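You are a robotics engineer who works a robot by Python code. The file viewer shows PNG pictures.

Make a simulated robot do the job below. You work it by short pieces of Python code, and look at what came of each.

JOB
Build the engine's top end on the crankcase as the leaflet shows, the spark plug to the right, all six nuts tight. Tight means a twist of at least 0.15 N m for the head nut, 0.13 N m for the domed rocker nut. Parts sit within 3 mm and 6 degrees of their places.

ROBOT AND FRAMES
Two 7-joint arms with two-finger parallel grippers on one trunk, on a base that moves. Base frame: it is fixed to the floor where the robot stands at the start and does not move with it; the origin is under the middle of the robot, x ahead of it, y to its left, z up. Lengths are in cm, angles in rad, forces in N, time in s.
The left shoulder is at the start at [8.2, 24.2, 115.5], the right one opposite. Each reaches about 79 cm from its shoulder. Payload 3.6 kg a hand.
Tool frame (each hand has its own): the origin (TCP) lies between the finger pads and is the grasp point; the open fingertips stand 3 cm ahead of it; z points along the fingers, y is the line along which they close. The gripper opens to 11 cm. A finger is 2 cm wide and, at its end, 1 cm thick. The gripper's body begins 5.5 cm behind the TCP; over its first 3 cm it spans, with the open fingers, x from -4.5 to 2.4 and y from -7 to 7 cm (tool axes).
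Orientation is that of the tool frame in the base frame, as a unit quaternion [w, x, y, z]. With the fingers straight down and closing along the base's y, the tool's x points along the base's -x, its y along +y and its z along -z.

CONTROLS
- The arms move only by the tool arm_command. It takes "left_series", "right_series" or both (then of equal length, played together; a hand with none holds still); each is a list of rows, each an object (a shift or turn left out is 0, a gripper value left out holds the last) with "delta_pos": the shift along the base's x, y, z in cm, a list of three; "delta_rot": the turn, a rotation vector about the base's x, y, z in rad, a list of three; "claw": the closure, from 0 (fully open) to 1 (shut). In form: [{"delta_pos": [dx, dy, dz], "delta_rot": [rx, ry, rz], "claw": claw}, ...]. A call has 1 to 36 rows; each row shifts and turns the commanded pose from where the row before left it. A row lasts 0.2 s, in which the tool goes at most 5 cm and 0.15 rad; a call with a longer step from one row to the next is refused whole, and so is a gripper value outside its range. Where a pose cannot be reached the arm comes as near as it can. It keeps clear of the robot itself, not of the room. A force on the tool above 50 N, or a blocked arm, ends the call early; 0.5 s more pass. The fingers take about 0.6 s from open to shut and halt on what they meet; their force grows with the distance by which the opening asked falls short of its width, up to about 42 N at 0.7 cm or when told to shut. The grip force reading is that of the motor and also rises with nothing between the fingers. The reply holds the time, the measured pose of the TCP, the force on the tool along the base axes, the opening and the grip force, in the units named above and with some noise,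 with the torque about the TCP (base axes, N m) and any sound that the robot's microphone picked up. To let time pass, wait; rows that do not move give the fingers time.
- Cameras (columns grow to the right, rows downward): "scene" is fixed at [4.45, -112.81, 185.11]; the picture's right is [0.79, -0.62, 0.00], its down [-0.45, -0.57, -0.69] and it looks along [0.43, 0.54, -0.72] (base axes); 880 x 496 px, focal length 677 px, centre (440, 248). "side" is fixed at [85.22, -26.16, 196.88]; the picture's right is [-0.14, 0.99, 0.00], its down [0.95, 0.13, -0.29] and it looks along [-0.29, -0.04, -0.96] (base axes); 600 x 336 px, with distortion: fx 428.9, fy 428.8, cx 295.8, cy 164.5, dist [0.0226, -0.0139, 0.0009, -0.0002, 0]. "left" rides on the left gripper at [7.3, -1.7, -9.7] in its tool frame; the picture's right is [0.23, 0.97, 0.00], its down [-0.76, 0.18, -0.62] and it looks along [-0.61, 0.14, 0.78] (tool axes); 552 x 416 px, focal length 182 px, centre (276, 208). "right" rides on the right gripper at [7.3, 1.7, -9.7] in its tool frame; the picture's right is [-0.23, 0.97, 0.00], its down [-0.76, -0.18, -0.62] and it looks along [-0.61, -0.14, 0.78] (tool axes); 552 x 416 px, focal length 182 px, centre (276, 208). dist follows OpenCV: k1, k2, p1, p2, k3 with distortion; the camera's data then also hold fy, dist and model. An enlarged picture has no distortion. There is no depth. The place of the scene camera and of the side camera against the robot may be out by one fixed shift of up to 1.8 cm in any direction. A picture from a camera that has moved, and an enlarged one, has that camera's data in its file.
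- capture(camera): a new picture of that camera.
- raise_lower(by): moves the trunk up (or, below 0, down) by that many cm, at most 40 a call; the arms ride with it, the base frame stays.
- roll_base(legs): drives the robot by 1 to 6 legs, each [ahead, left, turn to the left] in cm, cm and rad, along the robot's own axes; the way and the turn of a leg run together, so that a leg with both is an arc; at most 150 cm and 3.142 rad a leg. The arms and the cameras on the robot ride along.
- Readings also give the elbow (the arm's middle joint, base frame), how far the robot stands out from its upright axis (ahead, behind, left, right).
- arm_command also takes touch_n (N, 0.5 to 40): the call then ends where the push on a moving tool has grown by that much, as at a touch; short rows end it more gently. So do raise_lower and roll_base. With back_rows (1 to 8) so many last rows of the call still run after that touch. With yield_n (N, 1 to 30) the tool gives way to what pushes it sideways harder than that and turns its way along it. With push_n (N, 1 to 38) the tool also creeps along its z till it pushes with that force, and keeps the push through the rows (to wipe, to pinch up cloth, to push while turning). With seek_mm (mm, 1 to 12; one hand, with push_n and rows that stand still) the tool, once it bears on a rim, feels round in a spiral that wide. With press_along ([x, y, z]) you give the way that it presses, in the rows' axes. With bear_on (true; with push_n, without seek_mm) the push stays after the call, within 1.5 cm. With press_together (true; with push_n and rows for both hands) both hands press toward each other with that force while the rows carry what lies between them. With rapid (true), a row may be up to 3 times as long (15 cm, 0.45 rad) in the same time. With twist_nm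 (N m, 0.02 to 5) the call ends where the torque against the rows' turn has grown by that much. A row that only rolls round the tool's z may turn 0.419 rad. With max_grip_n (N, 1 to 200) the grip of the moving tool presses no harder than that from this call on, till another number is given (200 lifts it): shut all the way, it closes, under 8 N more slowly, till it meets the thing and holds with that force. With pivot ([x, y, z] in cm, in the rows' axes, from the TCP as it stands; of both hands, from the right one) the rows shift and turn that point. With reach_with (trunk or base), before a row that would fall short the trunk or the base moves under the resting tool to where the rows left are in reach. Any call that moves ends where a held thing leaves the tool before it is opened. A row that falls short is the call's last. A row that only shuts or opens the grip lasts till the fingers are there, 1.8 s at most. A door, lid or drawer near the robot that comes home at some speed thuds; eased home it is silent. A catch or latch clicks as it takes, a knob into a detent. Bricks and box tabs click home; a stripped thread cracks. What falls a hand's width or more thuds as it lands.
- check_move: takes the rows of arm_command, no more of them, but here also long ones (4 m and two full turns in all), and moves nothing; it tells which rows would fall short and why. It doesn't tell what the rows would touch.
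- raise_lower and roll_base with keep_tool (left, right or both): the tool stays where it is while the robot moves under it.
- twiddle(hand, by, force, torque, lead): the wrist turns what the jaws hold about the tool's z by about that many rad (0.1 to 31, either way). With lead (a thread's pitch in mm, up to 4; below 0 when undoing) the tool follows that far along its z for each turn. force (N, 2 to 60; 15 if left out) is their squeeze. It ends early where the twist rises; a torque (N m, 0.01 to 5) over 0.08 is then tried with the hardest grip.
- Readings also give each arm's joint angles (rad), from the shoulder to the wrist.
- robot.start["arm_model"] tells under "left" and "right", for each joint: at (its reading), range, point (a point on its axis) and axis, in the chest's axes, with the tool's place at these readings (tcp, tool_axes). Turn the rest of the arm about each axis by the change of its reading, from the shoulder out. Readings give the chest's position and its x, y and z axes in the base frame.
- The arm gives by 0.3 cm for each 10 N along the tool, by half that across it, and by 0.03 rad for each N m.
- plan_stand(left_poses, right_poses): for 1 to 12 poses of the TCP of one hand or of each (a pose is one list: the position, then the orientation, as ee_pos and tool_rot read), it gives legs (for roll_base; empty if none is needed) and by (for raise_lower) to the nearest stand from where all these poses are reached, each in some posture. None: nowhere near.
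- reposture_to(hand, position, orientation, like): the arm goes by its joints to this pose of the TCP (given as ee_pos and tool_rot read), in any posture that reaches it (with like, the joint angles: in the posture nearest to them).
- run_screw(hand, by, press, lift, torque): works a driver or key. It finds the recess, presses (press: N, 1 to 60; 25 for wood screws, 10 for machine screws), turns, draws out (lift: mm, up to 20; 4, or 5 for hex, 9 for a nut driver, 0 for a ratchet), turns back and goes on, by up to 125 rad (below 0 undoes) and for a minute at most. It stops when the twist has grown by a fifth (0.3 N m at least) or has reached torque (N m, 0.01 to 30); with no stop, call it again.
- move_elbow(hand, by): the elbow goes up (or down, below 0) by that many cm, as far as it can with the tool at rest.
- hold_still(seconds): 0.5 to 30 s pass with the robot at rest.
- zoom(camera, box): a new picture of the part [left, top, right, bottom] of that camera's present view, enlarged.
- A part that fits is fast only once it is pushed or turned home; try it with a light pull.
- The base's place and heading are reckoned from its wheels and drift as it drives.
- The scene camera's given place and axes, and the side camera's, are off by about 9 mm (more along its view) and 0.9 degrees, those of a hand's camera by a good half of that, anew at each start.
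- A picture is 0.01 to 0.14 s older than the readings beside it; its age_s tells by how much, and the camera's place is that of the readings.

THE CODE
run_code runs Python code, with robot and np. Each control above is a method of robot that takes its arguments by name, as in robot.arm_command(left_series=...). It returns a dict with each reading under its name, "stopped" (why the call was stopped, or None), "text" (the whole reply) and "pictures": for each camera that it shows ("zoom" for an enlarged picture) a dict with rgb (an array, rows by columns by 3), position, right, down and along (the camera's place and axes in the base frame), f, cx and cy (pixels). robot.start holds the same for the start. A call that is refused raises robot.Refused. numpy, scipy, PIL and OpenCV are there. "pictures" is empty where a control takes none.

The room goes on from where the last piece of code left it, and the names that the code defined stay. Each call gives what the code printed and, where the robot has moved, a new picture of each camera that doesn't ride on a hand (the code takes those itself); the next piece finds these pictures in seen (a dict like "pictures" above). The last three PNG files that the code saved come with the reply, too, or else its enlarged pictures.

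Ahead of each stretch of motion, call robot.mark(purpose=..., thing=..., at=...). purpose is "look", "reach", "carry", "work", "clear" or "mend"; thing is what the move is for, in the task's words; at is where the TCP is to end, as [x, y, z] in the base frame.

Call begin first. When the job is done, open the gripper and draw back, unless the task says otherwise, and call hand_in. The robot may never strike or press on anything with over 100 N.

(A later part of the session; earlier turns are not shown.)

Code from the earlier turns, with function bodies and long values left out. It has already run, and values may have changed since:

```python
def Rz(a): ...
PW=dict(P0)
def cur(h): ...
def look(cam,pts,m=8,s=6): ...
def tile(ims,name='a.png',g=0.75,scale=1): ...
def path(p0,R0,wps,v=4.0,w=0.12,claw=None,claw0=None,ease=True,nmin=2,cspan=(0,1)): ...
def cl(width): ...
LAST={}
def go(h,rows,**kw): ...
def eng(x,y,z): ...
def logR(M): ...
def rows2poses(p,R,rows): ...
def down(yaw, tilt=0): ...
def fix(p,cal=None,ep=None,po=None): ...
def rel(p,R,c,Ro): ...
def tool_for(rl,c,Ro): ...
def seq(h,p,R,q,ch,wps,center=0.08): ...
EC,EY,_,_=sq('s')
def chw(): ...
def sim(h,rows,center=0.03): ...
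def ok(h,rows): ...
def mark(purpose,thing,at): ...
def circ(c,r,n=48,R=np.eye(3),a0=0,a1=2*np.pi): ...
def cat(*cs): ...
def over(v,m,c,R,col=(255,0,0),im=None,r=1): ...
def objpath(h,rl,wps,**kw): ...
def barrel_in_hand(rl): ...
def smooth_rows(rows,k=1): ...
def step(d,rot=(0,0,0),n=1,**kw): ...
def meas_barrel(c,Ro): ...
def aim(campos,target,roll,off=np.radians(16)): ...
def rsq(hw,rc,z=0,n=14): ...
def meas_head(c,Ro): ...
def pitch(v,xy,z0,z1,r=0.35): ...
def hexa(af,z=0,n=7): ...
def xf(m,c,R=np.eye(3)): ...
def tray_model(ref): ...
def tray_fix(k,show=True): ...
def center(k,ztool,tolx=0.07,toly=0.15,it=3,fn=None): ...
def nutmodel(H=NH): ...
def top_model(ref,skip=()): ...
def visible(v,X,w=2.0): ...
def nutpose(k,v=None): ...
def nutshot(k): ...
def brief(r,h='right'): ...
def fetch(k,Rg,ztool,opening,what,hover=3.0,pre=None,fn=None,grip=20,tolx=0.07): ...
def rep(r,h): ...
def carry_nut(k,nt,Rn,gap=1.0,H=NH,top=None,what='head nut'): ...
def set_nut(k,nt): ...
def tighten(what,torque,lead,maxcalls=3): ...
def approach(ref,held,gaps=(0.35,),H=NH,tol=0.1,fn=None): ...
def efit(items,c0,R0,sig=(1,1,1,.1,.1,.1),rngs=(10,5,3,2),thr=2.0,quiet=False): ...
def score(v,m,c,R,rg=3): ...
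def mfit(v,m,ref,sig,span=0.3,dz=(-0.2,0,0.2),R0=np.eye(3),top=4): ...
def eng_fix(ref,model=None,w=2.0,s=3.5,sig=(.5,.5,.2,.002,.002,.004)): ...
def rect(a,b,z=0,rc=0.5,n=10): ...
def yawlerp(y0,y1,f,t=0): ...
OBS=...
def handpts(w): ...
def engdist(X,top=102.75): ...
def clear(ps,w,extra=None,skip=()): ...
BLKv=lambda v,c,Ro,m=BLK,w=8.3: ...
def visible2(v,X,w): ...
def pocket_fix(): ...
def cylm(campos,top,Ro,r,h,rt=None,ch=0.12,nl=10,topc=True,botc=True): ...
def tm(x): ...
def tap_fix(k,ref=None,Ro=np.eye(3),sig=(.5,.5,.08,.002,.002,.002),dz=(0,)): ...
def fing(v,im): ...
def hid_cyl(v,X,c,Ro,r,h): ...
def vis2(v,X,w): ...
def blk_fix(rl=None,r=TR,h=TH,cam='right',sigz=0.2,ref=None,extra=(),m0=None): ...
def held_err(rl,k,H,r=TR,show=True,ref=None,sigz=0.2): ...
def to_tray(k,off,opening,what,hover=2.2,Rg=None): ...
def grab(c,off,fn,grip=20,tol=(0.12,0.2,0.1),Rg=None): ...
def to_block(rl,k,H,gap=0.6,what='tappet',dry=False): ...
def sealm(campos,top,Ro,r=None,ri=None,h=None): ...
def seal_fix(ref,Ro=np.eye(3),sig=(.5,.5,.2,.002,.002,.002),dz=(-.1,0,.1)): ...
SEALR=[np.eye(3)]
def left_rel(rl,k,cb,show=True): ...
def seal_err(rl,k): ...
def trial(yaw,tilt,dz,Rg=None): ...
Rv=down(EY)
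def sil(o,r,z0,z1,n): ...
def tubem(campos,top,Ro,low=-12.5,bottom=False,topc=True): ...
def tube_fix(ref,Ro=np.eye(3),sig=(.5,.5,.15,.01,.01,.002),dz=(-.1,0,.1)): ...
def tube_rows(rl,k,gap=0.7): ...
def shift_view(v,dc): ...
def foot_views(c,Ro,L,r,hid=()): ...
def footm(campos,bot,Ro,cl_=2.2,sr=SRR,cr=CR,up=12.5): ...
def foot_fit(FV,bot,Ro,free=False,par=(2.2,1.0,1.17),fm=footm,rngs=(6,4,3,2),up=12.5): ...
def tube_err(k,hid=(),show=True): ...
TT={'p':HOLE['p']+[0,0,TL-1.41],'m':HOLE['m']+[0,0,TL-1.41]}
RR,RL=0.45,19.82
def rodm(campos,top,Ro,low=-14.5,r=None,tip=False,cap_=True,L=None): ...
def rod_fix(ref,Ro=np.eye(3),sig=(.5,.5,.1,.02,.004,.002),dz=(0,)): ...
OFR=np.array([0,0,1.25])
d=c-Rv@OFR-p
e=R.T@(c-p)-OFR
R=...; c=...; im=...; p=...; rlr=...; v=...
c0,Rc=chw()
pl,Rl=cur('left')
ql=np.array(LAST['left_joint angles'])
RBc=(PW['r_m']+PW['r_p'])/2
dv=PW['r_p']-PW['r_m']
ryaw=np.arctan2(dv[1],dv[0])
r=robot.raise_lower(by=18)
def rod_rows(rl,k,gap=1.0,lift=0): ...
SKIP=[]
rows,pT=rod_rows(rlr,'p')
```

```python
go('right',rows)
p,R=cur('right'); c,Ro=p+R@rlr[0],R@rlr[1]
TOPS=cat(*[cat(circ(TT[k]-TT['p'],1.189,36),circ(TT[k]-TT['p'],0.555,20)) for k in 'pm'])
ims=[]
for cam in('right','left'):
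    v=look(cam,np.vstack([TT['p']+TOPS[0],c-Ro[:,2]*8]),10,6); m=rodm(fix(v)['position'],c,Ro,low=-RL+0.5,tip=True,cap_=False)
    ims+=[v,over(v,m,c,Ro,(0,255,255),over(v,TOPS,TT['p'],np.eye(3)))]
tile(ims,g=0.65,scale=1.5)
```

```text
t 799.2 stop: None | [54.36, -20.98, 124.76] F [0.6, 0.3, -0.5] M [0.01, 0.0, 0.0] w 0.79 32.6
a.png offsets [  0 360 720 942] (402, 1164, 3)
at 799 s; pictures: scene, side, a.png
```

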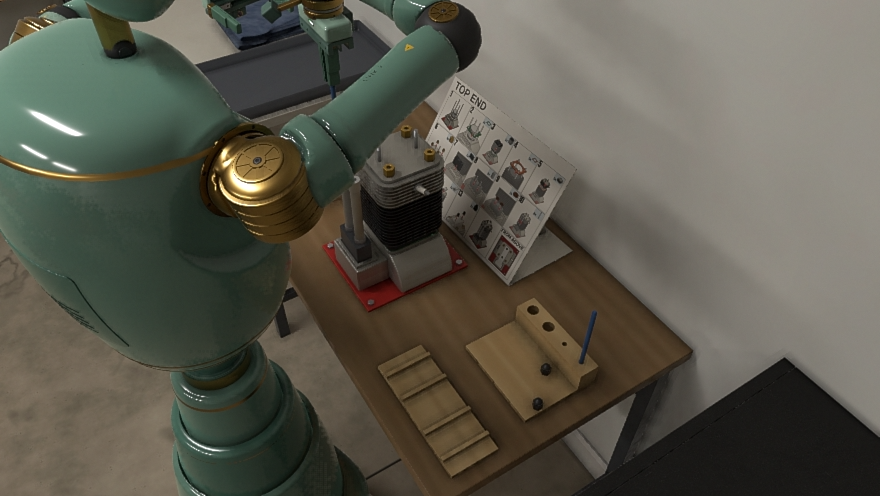

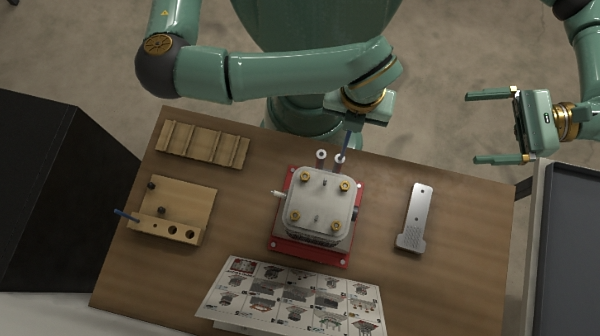

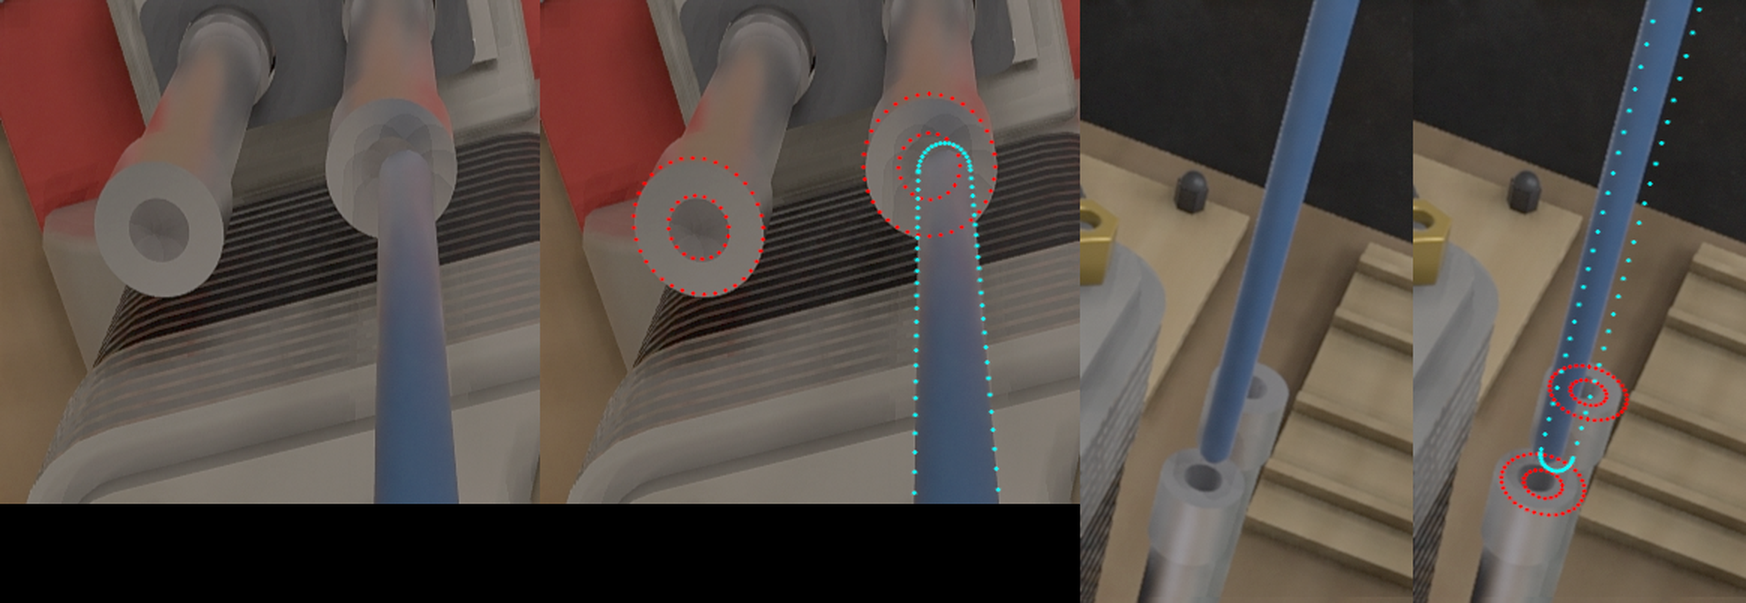

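```python
def rfoot(campos,bot,Ro,ch_=0.4,sr=0.45,cr=0.22,up=8):
    o=Ro.T@(campos-bot); a=np.arctan2(o[1],o[0]); ms=[sil(o,sr,ch_+0.15,up,30)]
    el=np.arctan2(o[2],np.hypot(o[0],o[1]))
    if el>np.radians(65): ms.append(circ([0,0,ch_],sr,12,a0=a-1.2,a1=a+1.4))
    else: ms.append(circ([0,0,0],cr,8,a0=a-0.9,a1=a+1.15))
    return cat(*ms)
def rod_err(rl,k,hid=(),first=False,up=8):
    p,R=cur('right'); c,Ro=p+R@rl[0],R@rl[1]; FV=[]
    for cam in('right','left'):
        X=TT['p']+TOPS[0]; v=look(cam,np.vstack([X,c-Ro[:,2]*(RL-up)]),10,6); kk=~hid_cyl(v,X,c,Ro,0.6,RL+0.2)&vis2(v,X,LAST['right_gripper_width'])
        for c2,L2 in hid: kk&=~hid_cyl(v,X,c2,np.eye(3),0.55,L2)
        m=(TOPS[0][kk],TOPS[1][kk]); cb,Rb_=mfit(v,m,TT['p'],(.5,.5,.05,.002,.002,.02),dz=(0,),span=0.35)
        own=np.linalg.norm(m[0]-(TT[k]-TT['p']),axis=1)<1.5; m2=(m[0][own]-(TT[k]-TT['p']),m[1][own])
        ck,_=efit([(v,m2)],cb+Rb_@(TT[k]-TT['p']),np.eye(3),sig=(.1,.1,.01,.002,.002,.002),rngs=(3,2),quiet=True)
        FV.append((v,ck-TT[k],over(v,m2,ck,np.eye(3))))
    b0=c-Ro[:,2]*RL-FV[0][1]; b,Rb2,ims=foot_fit(FV,b0,Ro,par=(0.4,0.44,0.22),fm=rfoot,rngs=(8,6,4,3,2),up=up); e=TT[k]-b
    print('bore - foot',Rz(-EY)@e,'lean',np.degrees(Rz(-EY)@Rb2[:,2])[:2],'prior',Rz(-EY)@(TT[k]-b0)); tile(ims,g=0.65,scale=2.2)
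    return e,Rb2
e,Rb2=rod_err(rlr,'p')
```

```text
mfit score 0.85 offset [ 0.067 -0.     0.029] [-0.015  0.002 -0.283]
mfit score 0.72 offset [ 0.231 -0.164  0.004] [-0.009  0.002 -0.391]
foot fit n 97 med 0.11 inl 0.95 par [0.4  0.44 0.22]
bore - foot [ 0.174 -0.28  -1.136] lean [-0.075 -0.057] prior [ 0.261 -0.289 -1.056]
a.png offsets [  0 360] (306, 564, 3)
at 799 s; pictures: a.png
```

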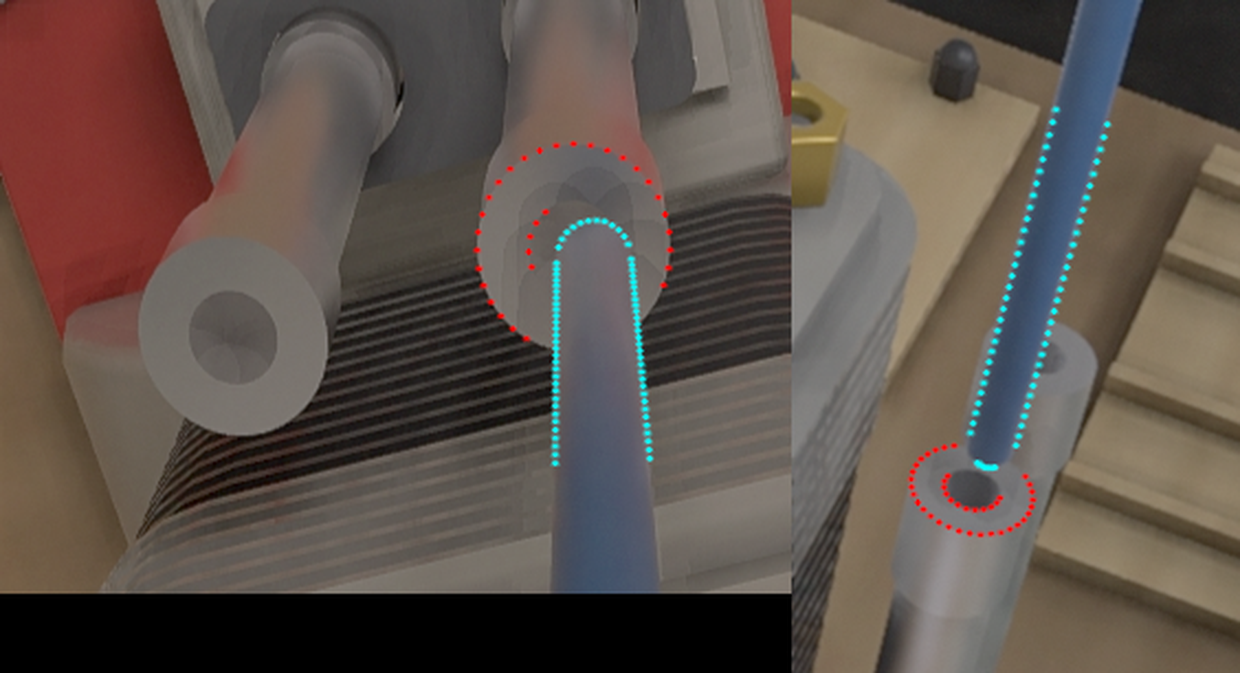

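```python
go('right',step([e[0]*.6,e[1]*.6,-0.4])+step([e[0]*.15,e[1]*.15,e[2]+0.4+0.25])+[{}]); e,Rb2=rod_err(rlr,'p')
def rod_down(e,depth=17.8):
    D=depth-e[2]; rows=step([e[0]*.8,e[1]*.8,-0.1])+step([0,0,-0.9],n=3); D-=1.0
    rows+=step([0,0,-(D-0.8)],n=8)+step([0,0,-0.8],n=2)+[{}]
    assert ok('right',rows); return go('right',rows,touch_n=4)
if np.hypot(e[0],e[1])<0.2:
    r=rod_down(e); p,R=cur('right')
    v=look('right',np.vstack([TT['p']+TOPS[0],p+R@[-1.3,0,0.7]]),14,6); vl=look('left',np.vstack([TT['p']+TOPS[0],p]),10,6); tile([v,vl],'b.png',g=0.65,scale=1.6)
```

```text
t 799.9 stop: None | [54.6, -21.28, 123.88] F [-1.0, -0.6, -1.6] M [-0.05, -0.02, -0.02] w 0.79 32.9
mfit score 0.89 offset [ 0.137 -0.086  0.018] [-0.008  0.002 -0.161]
mfit score 0.77 offset [ 0.243 -0.159  0.004] [-0.015  0.003 -0.061]
foot fit n 78 med 0.13 inl 0.99 par [0.4  0.44 0.22]
bore - foot [-0.087 -0.076 -0.257] lean [-0.136 -0.178] prior [-0.014 -0.084 -0.122]
a.png offsets [  0 372] (294, 576, 3)
t 808.2 stop: None | [54.46, -21.33, 105.85] F [0.3, 0.3, -1.1] M [-0.05, -0.01, 0.02] w 0.79 32.8
b.png offsets [  0 648] (438, 852, 3)
at 808 s; pictures: scene, side, a.png, b.png
```

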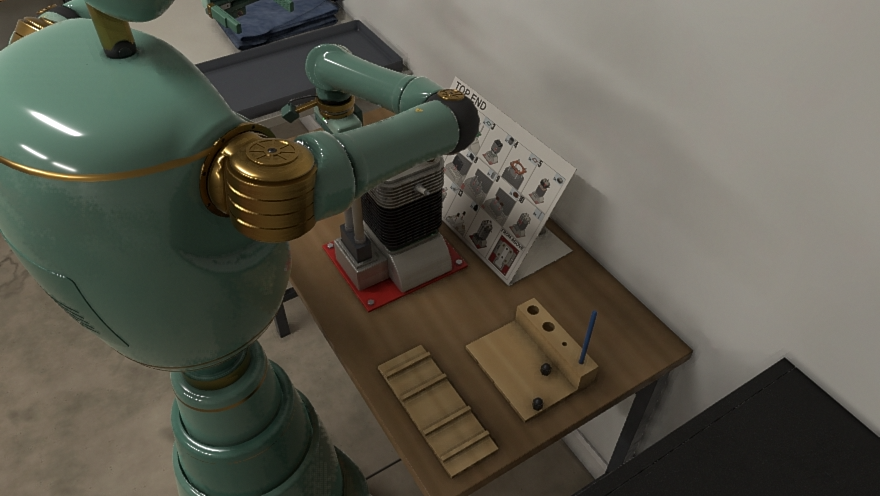

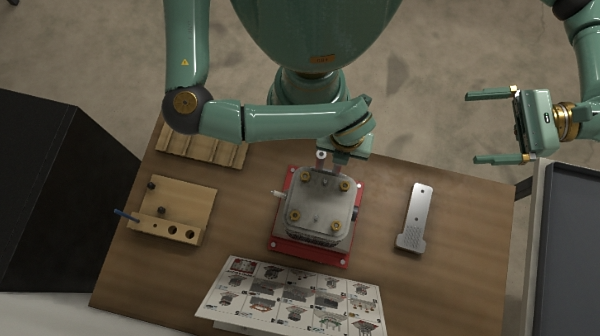

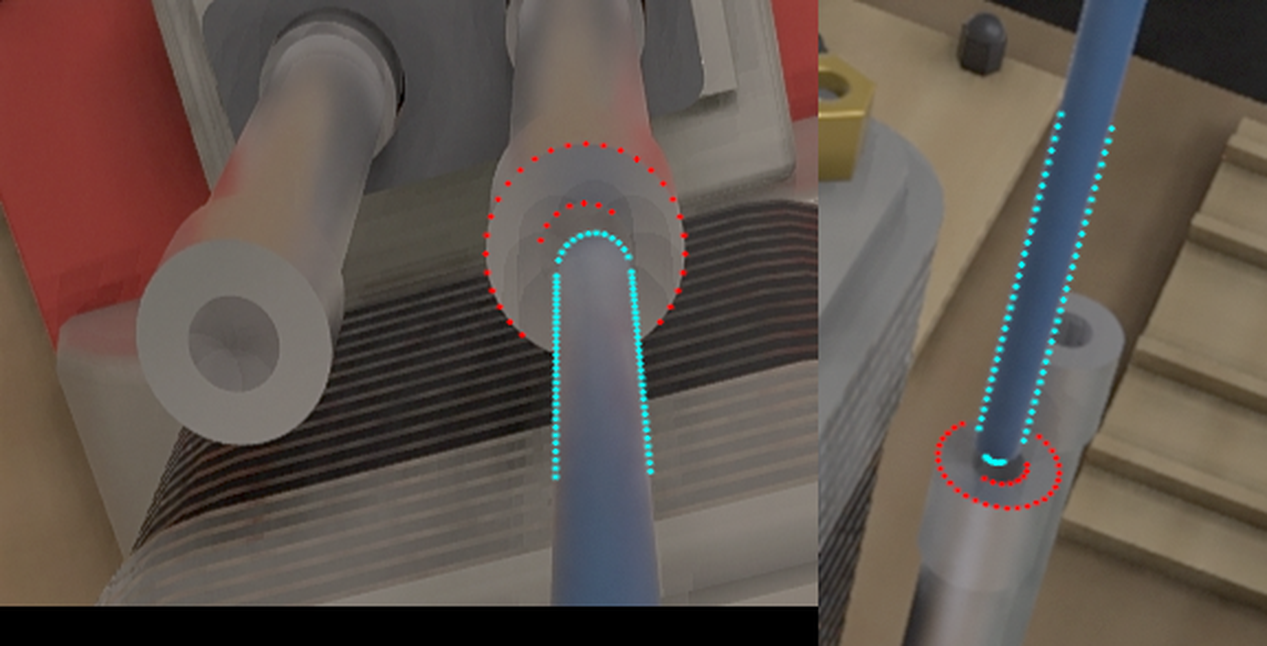

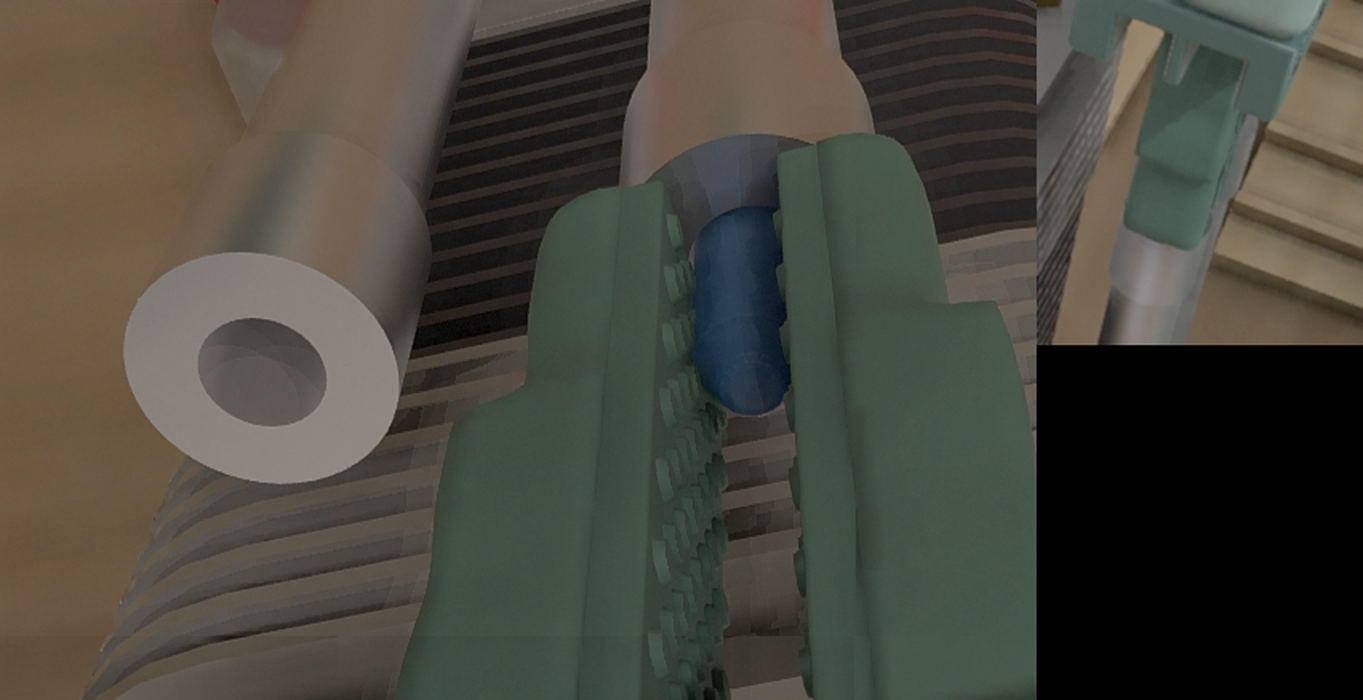

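```python
p,R=cur('right'); mark('clear','pushrod',p+[0,0,2.5]); go('right',[{'claw':cl(2.2)},{}])
def rod_top(k):
    p,R=cur('right'); v=look('right',np.vstack([TT['p']+TOPS[0],p+R@[-1.3,0,0.7]]),14,6); X=TT['p']+TOPS[0]
    kk=vis2(v,X,2.3)&~hid_cyl(v,X,TT['p']+[0,0,1.2],np.eye(3),0.5,1.2)&~hid_cyl(v,X,TT['m']+[0,0,1.2],np.eye(3),0.5,1.2); m=(TOPS[0][kk],TOPS[1][kk])
    cb,Rb_=mfit(v,m,TT['p'],(.5,.5,.2,.002,.002,.02)); im=over(v,m,cb,Rb_)
    for h,col in((0.5,(255,255,0)),(1.0,(0,255,255)),(1.5,(0,255,0))): im=over(v,circ([0,0,h],0.22,10),cb+Rb_@(TT[k]-TT['p']),np.eye(3),col,im)
    tile([v,im],'b.png',g=0.6,scale=1.4)
rod_top('p')
OBS['Rp']=(TT['p']+[0,0,0.7],TT['p'],0.45)
p,R=cur('right'); pn=PW['rod2']-Rv@OFR
pre=step([0,0,0.9]); p1=p+[0,0,0.9]
rows=pre+path(p1,Rv,[(p1+[-0.1,-1.5,1.2],Rv),([55.8,-38,107.5],Rv),([64,-59,104],Rv),(pn+[-1,1,4.2],Rv),(pn+[0,0,2.9],Rv)],v=4.2)
assert ok('right',rows); assert clear(rows2poses(p,R,rows)[1:],2.2,skip=('rod2',))>0.4
mark('reach','pushrod',pn); go('right',rows,max_grip_n=200)
c,v,im=rod_fix(PW['rod2']); p,R=cur('right'); print(R.T@(c-p),np.degrees(R.T@SEALR[0][:,2])); tile([fing(v,im)],g=0.7)
```

```text
t 808.7 stop: None | [54.43, -21.37, 105.9] F [-0.2, 0.2, 0.7] M [0.02, 0.01, -0.04] w 2.16 0.2
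mfit score 0.83 offset [ 0.066 -0.036  0.053] [-0.003  0.01   0.04 ]
b.png offsets [  0 648] (450, 1296, 3)
clearances {'engine': (2.5, 2), 'rsm': (4.8, 1), 'Tp': (2.1, 0), 'Tm': (2.2, 0), 'Rp': (1.2, 0)}
t 812.6 stop: None | [71.92, -73.2, 98.96] F [0.6, -0.3, -0.6] M [0.0, -0.01, 0.01] w 2.16 0.2
mfit score 0.79 offset [ 0.154 -0.198 -0.027] [-0.071 -0.05   0.   ]
[-0.159 -0.051  4.188] [  0.059   0.38  -57.294]
a.png offsets [0] (678, 510, 3)
at 813 s; pictures: scene, side, b.png, a.png
```

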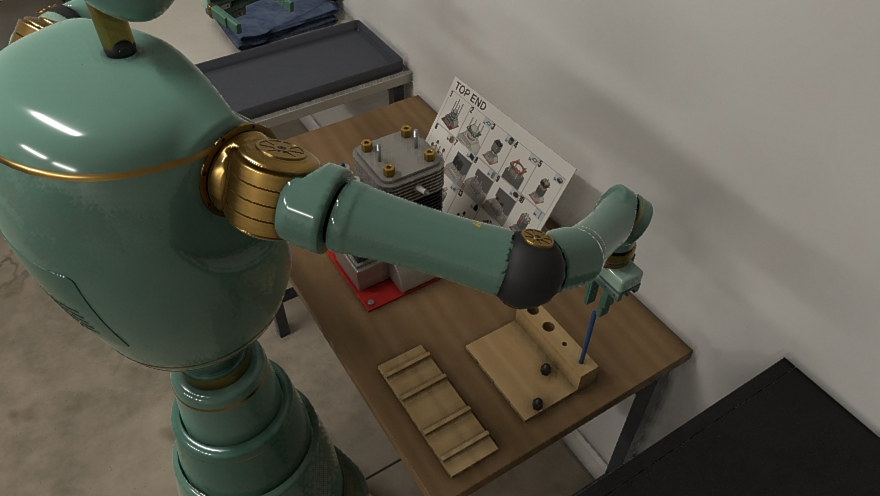

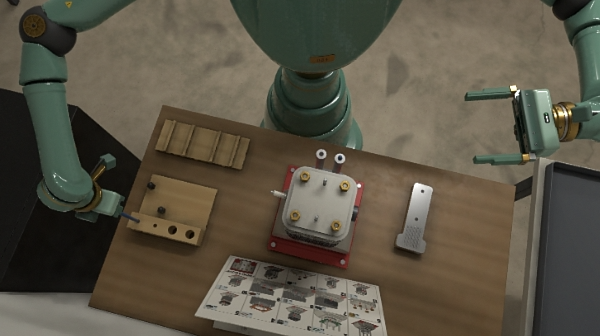

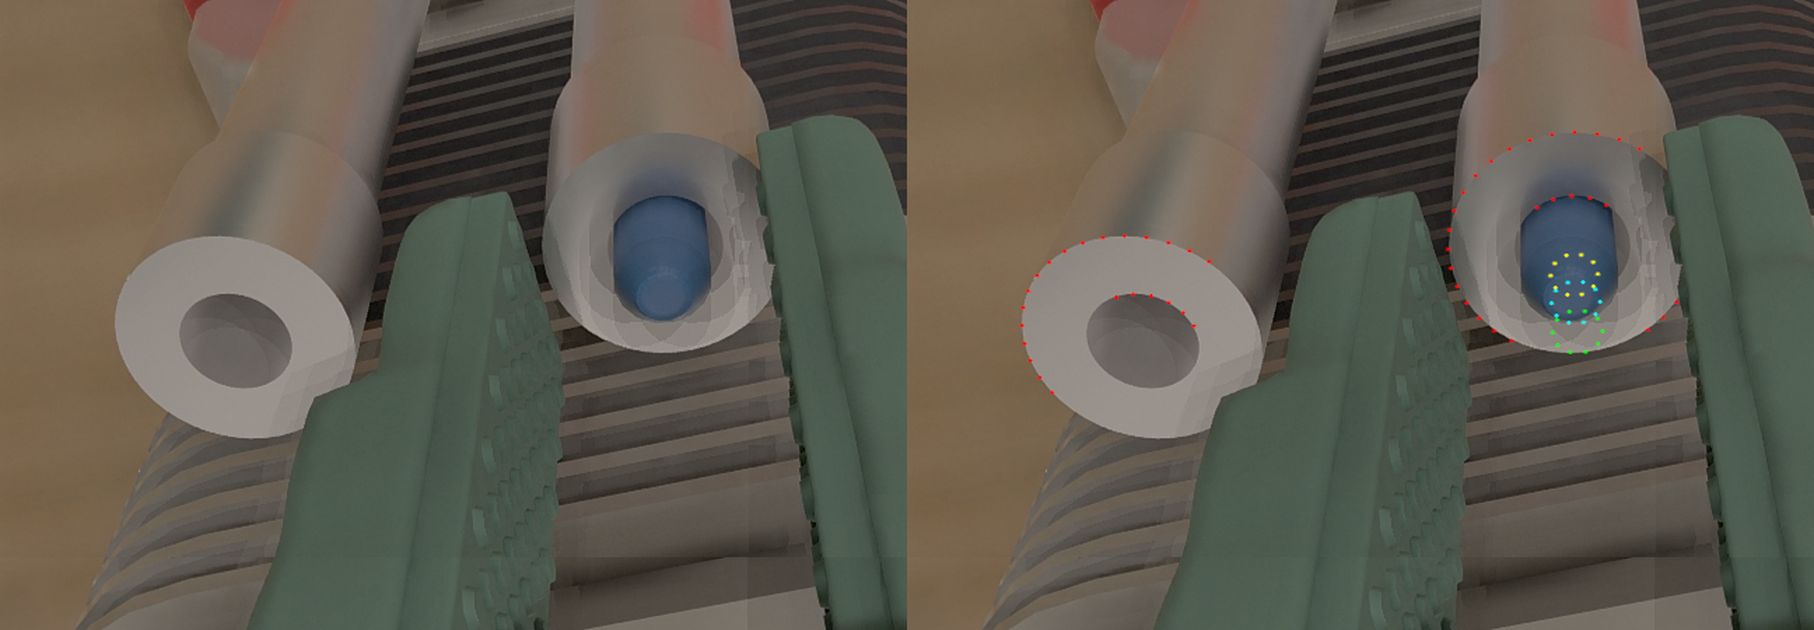

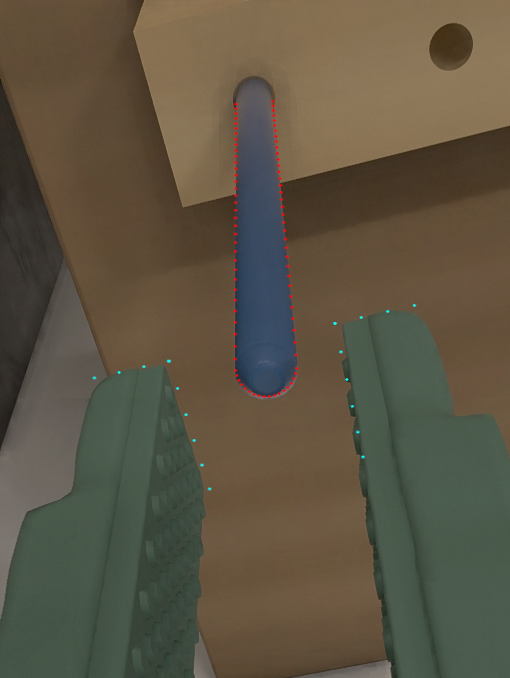

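```python
d=c-Rv@OFR-p; print(d)
go('right',step([d[0]*.6,d[1]*.6,d[2]*.3],logR(Rv@R.T))+step([d[0]*.15,d[1]*.15,d[2]*.45])+step([0,0,d[2]*.25])+[{}])
p,R=cur('right'); c,v,im=rod_fix(p+R@OFR); p,R=cur('right'); e=R.T@(c-p)-OFR; print('in tool err',e)
assert abs(e[0])<0.25 and abs(e[1])<0.15 and abs(e[2])<0.3
go('right',[{'claw':1.0}],max_grip_n=25)
p,R=cur('right'); c,v,im=rod_fix(p+R@(OFR+e*[1,0,1])); p,R=cur('right'); print('in tool',R.T@(c-p),np.degrees(R.T@SEALR[0][:,2])); rlr=rel(p,R,c,np.eye(3))
tile([fing(v,im)],'b.png',g=0.7); assert 0.6<LAST['right_gripper_width']<1.0
del OBS['rod2']
def rod_rows(rl,k,gap=1.0):
    p,R=cur('right'); pT,RT=tool_for(rl,TT[k]+[0,0,RL+gap],np.eye(3))
    pre=sum([step([0,0,z]) for z in(0.7,1.3,1.8,2.3)],[]); p1=p+[0,0,6.1]
    wps=[(p1+[-1.0,1.0,3.2],R),([63.5,-55,118],RT),([55.5,-38,pT[2]+0.9],RT),(pT+[-0.3,-3,0.9],RT),(pT,RT)]
    rows=pre+path(p1,R,wps,v=4.0); ps=rows2poses(p,R,rows)
    ex=np.array([rl[0]+[0,0,z] for z in np.arange(0,RL+.1,0.991)])
    assert clear(ps,0.9,extra=ex)>0.5; sim('right',rows); assert ok('right',rows); return rows,pT
rows,pT=rod_rows(rlr,'m'); mark('carry','pushrod',pT-[0,0,18.8]); go('right',rows)
HID=[(TT['p']+[0,0,1.2],1.2)]; e,Rb2=rod_err(rlr,'m',HID)
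```

```text
[ 0.155 -0.045 -2.938]
t 813.6 stop: None | [72.08, -73.24, 95.76] F [-0.3, 0.8, -0.3] M [0.0, 0.01, 0.03] w 2.16 0.2
mfit score 0.75 offset [ 0.122 -0.073  0.063] [-0.043  0.018 -0.   ]
in tool err [-0.129 -0.059 -0.063]
t 814.9 stop: None | [72.08, -73.22, 95.76] F [0.5, 0.1, -0.1] M [-0.02, -0.06, 0.01] w 0.78 33.0
mfit score 0.81 offset [-0.007 -0.011  0.02 ] [-0.102  0.008 -0.   ]
in tool [-0.124 -0.012  1.166] [ -0.034  -0.219 -57.295]
b.png offsets [0] (642, 510, 3)
clearances {'engine': (3.7, 20), 'd2': (5.6, 1), 'Tp': (3.7, 20), 'Tm': (0.8, 20), 'Rp': (4.1, 20)}
model: err 0.00 margin 0.31 [ 1.96  0.32 -1.64  1.85  2.49 -1.86  2.46]
t 819.5 stop: None | [53.93, -25.28, 124.64] F [0.0, 0.9, 0.0] M [0.0, 0.03, 0.01] w 0.78 32.8
mfit score 0.73 offset [ 0.062 -0.03   0.02 ] [-0.002  0.    -0.113]
mfit score 0.71 offset [ 0.215 -0.178  0.006] [-0.02   0.002 -0.045]
foot fit n 96 med 0.21 inl 0.96 par [0.4  0.44 0.22]
bore - foot [ 0.142 -0.105 -1.174] lean [0.171 0.573] prior [ 0.091 -0.186 -1.106]
a.png offsets [  0 366] (372, 588, 3)
at 819 s; pictures: scene, side, b.png, a.png
```

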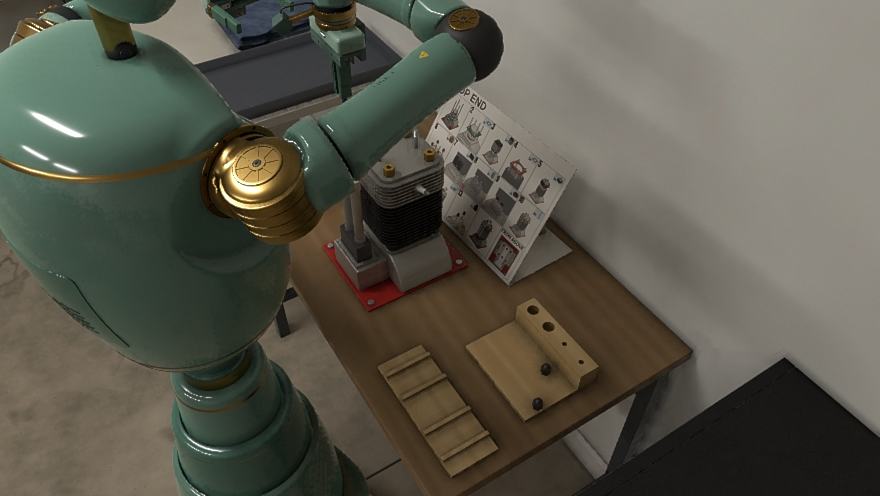

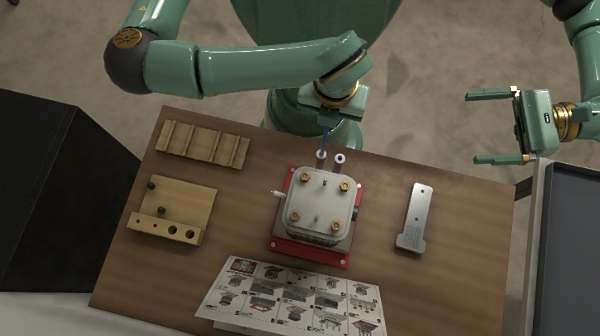

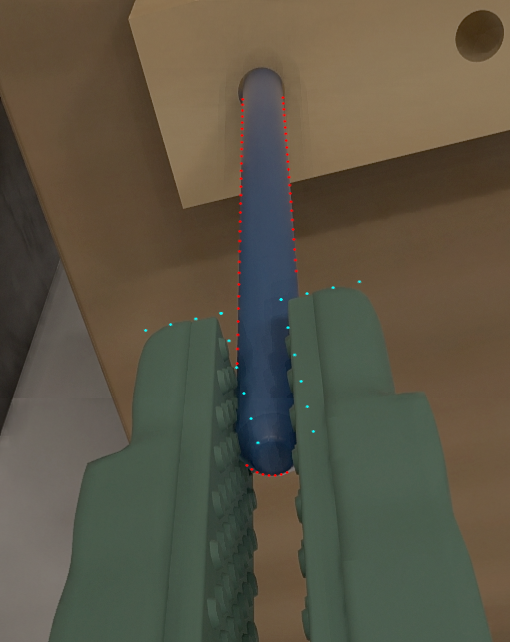

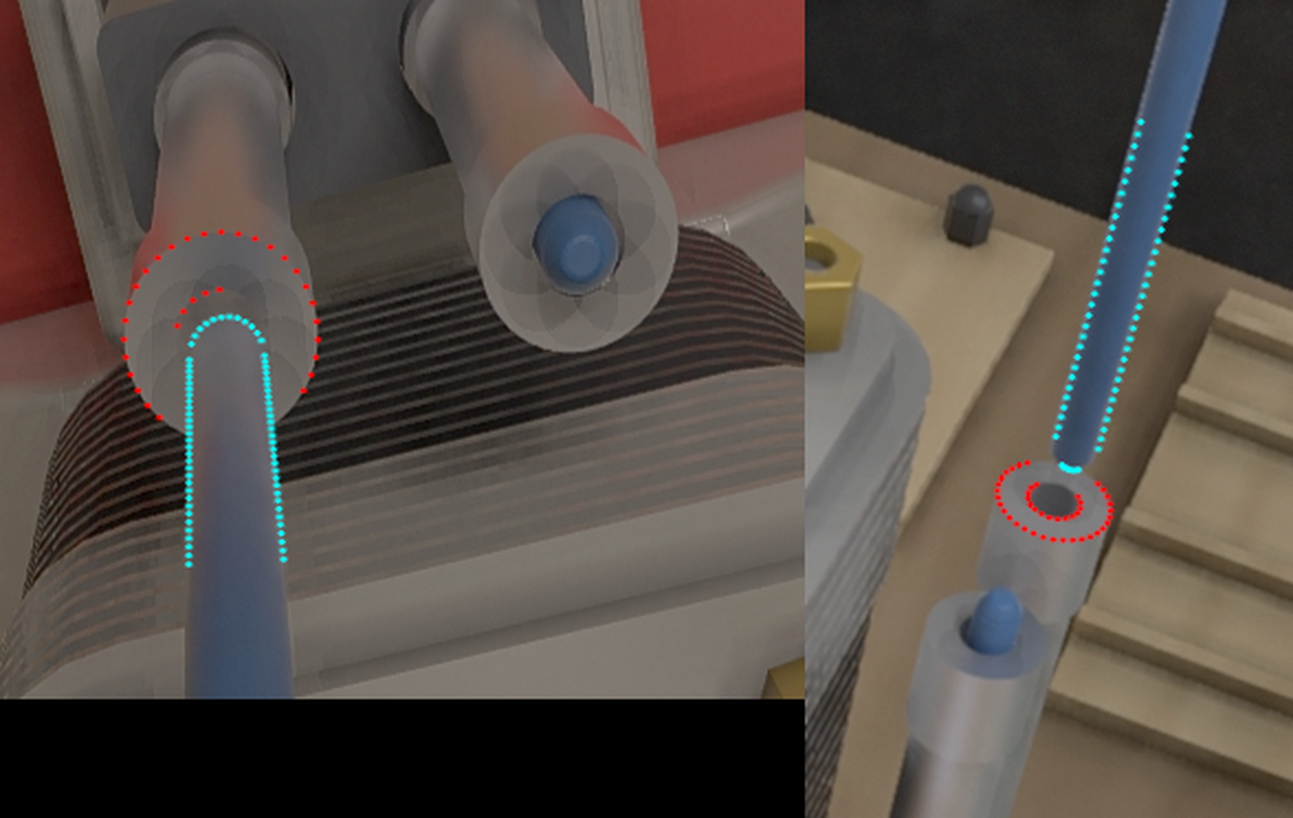

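```python
rot=np.cross(Rb2[:,2],[0,0,1])*0.85; Lf=RL+rlr[0][2]; comp=np.cross(rot,[0,0,Lf]); print(rot,comp)
go('right',step(np.array([e[0]*.7,e[1]*.7,-0.45])+comp,rot)+step([0,0,e[2]+0.45+0.25])+[{}]); e,Rb2=rod_err(rlr,'m',HID)
if np.hypot(e[0],e[1])<0.2:
    r=rod_down(e,17.68); p,R=cur('right')
    v=look('right',np.vstack([TT['p']+TOPS[0],p+R@[-1.3,0,0.7]]),14,6); tile([v],'b.png',g=0.65,scale=1.5)
```

```text
[ 0.008 -0.003  0.   ] [-0.072 -0.172  0.   ]
t 820.2 stop: None | [53.97, -25.7, 123.81] F [-0.3, 1.3, -0.9] M [0.01, 0.04, 0.03] w 0.78 32.9
mfit score 0.66 offset [ 0.093 -0.052  0.02 ] [-0.003  0.     0.058]
mfit score 0.71 offset [ 0.212 -0.174  0.006] [-0.018  0.001  0.092]
foot fit n 91 med 0.12 inl 0.92 par [0.4  0.44 0.22]
bore - foot [-0.147 -0.099 -0.391] lean [-0.477 -0.469] prior [-0.195 -0.167 -0.262]
a.png offsets [  0 378] (354, 594, 3)
t 828.4 stop: None | [53.78, -25.84, 105.73] F [0.7, -0.5, -0.4] M [0.0, -0.02, -0.03] w 0.78 32.8
b.png offsets [0] (522, 690, 3)
at 828 s; pictures: scene, side, a.png, b.png
```

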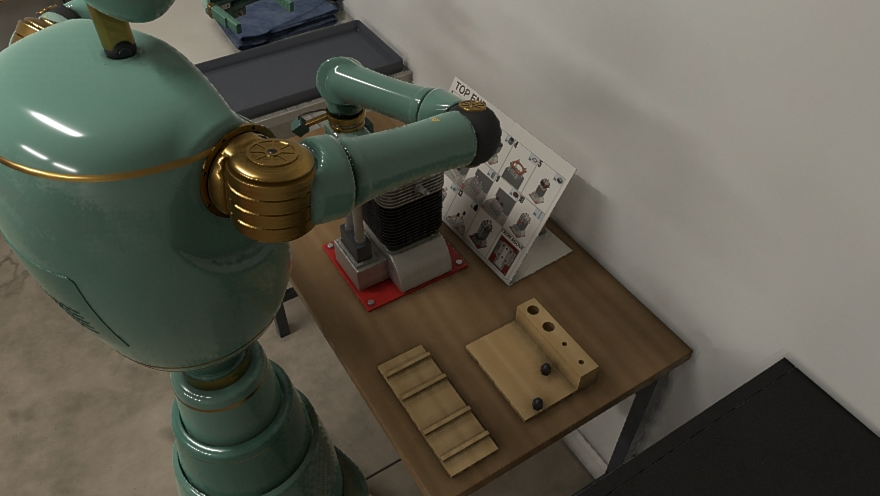

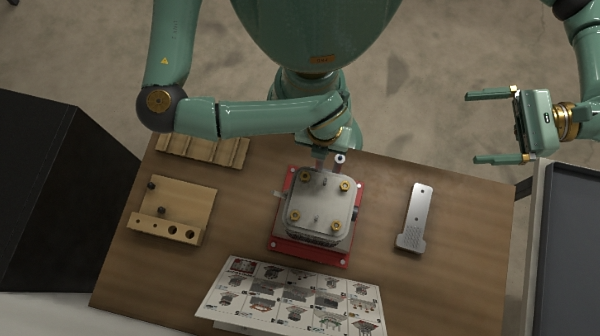

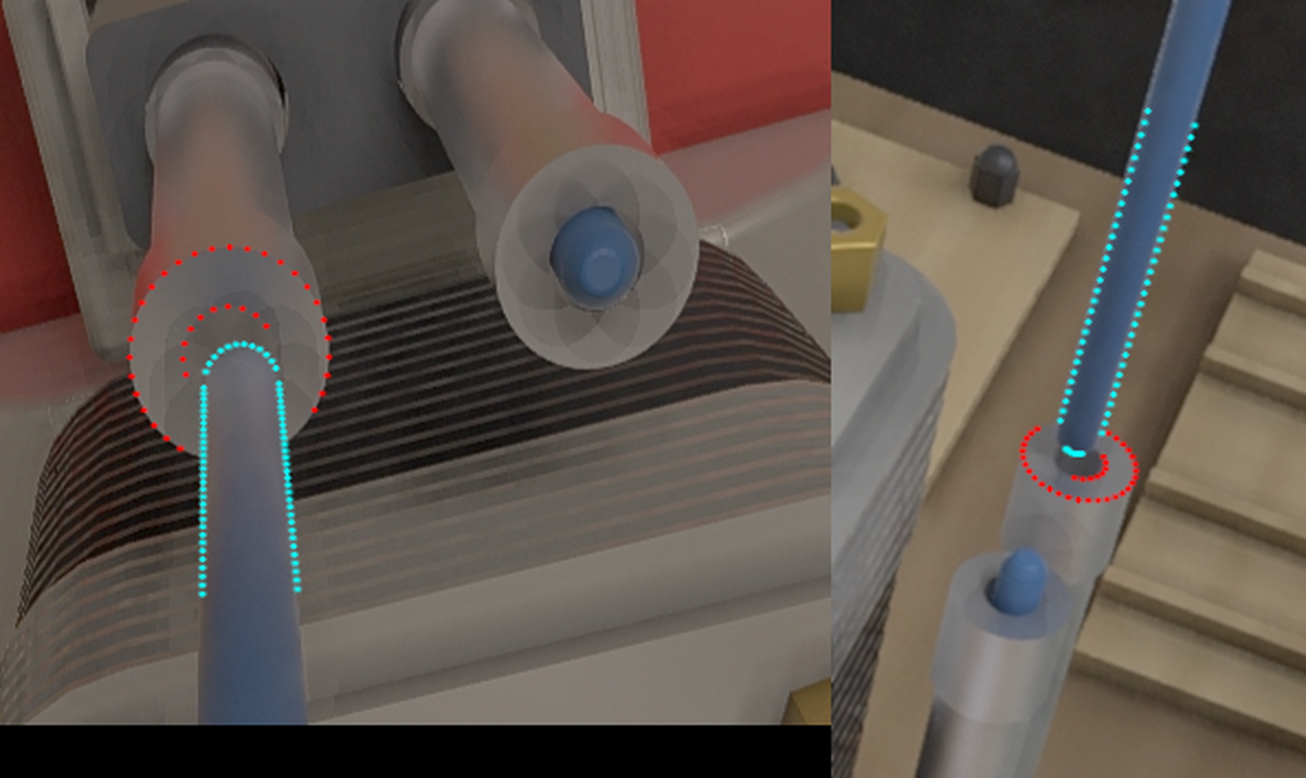

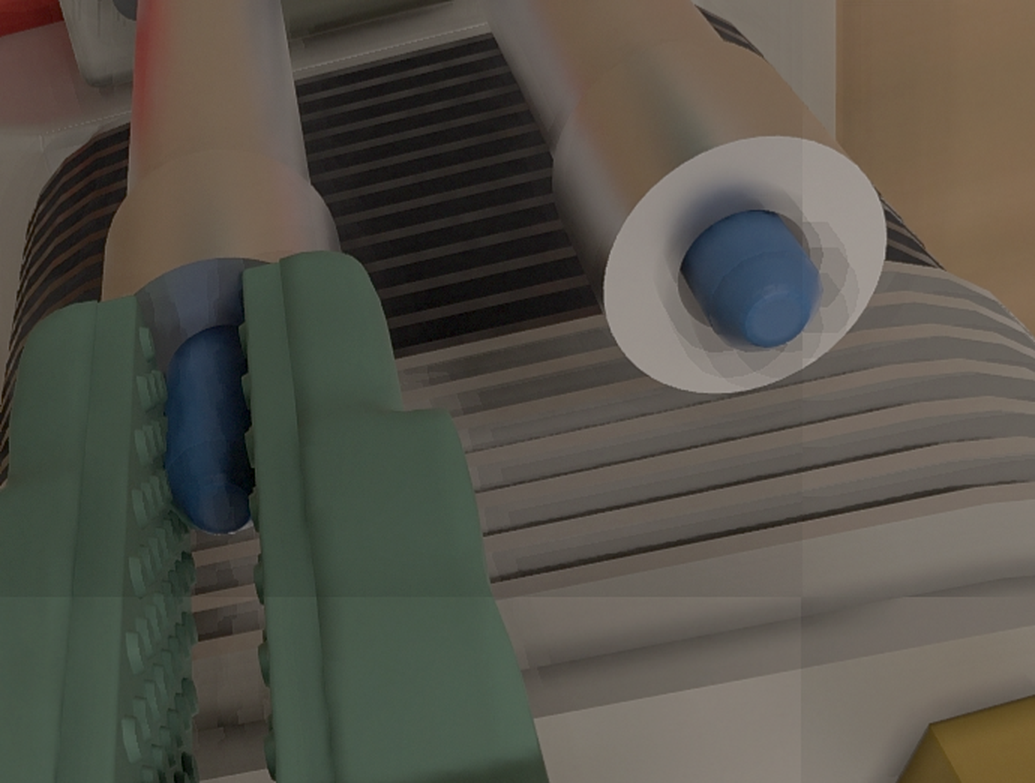

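```python
p,R=cur('right'); mark('clear','pushrod',p+[0,0,2.5]); go('right',[{'claw':cl(3.0)},{}])
rod_top('m'); OBS['Rm']=(TT['m']+[0,0,0.7],TT['m'],0.45)
X=np.array([RBc+Rz(ryaw)@[a,b,z] for a in(-7,14) for b in(-5,5) for z in(0.5,-3.1)])
v1=look('side',X,4,8); v2=look('scene',X,4,8); tile([v1,v2],'a.png',g=0.8)
from PIL import Image
L=Image.open('leaflet.png'); print(L.size); L.save('c.png') if L.size[0]<2000 else L.resize((1900,int(L.size[1]*1900/L.size[0]))).save('c.png')
```

```text
t 829.1 stop: None | [53.8, -25.86, 105.75] F [-0.4, 0.1, -0.9] M [-0.03, 0.02, -0.01] w 2.96 0.0
mfit score 0.84 offset [-0.04  -0.202  0.098] [-0.003  0.008  0.065]
b.png offsets [  0 684] (522, 1368, 3)
a.png offsets [  0 488] (728, 1320, 3)
(1800, 1240)
at 829 s; pictures: scene, side, b.png, a.png, c.png
```

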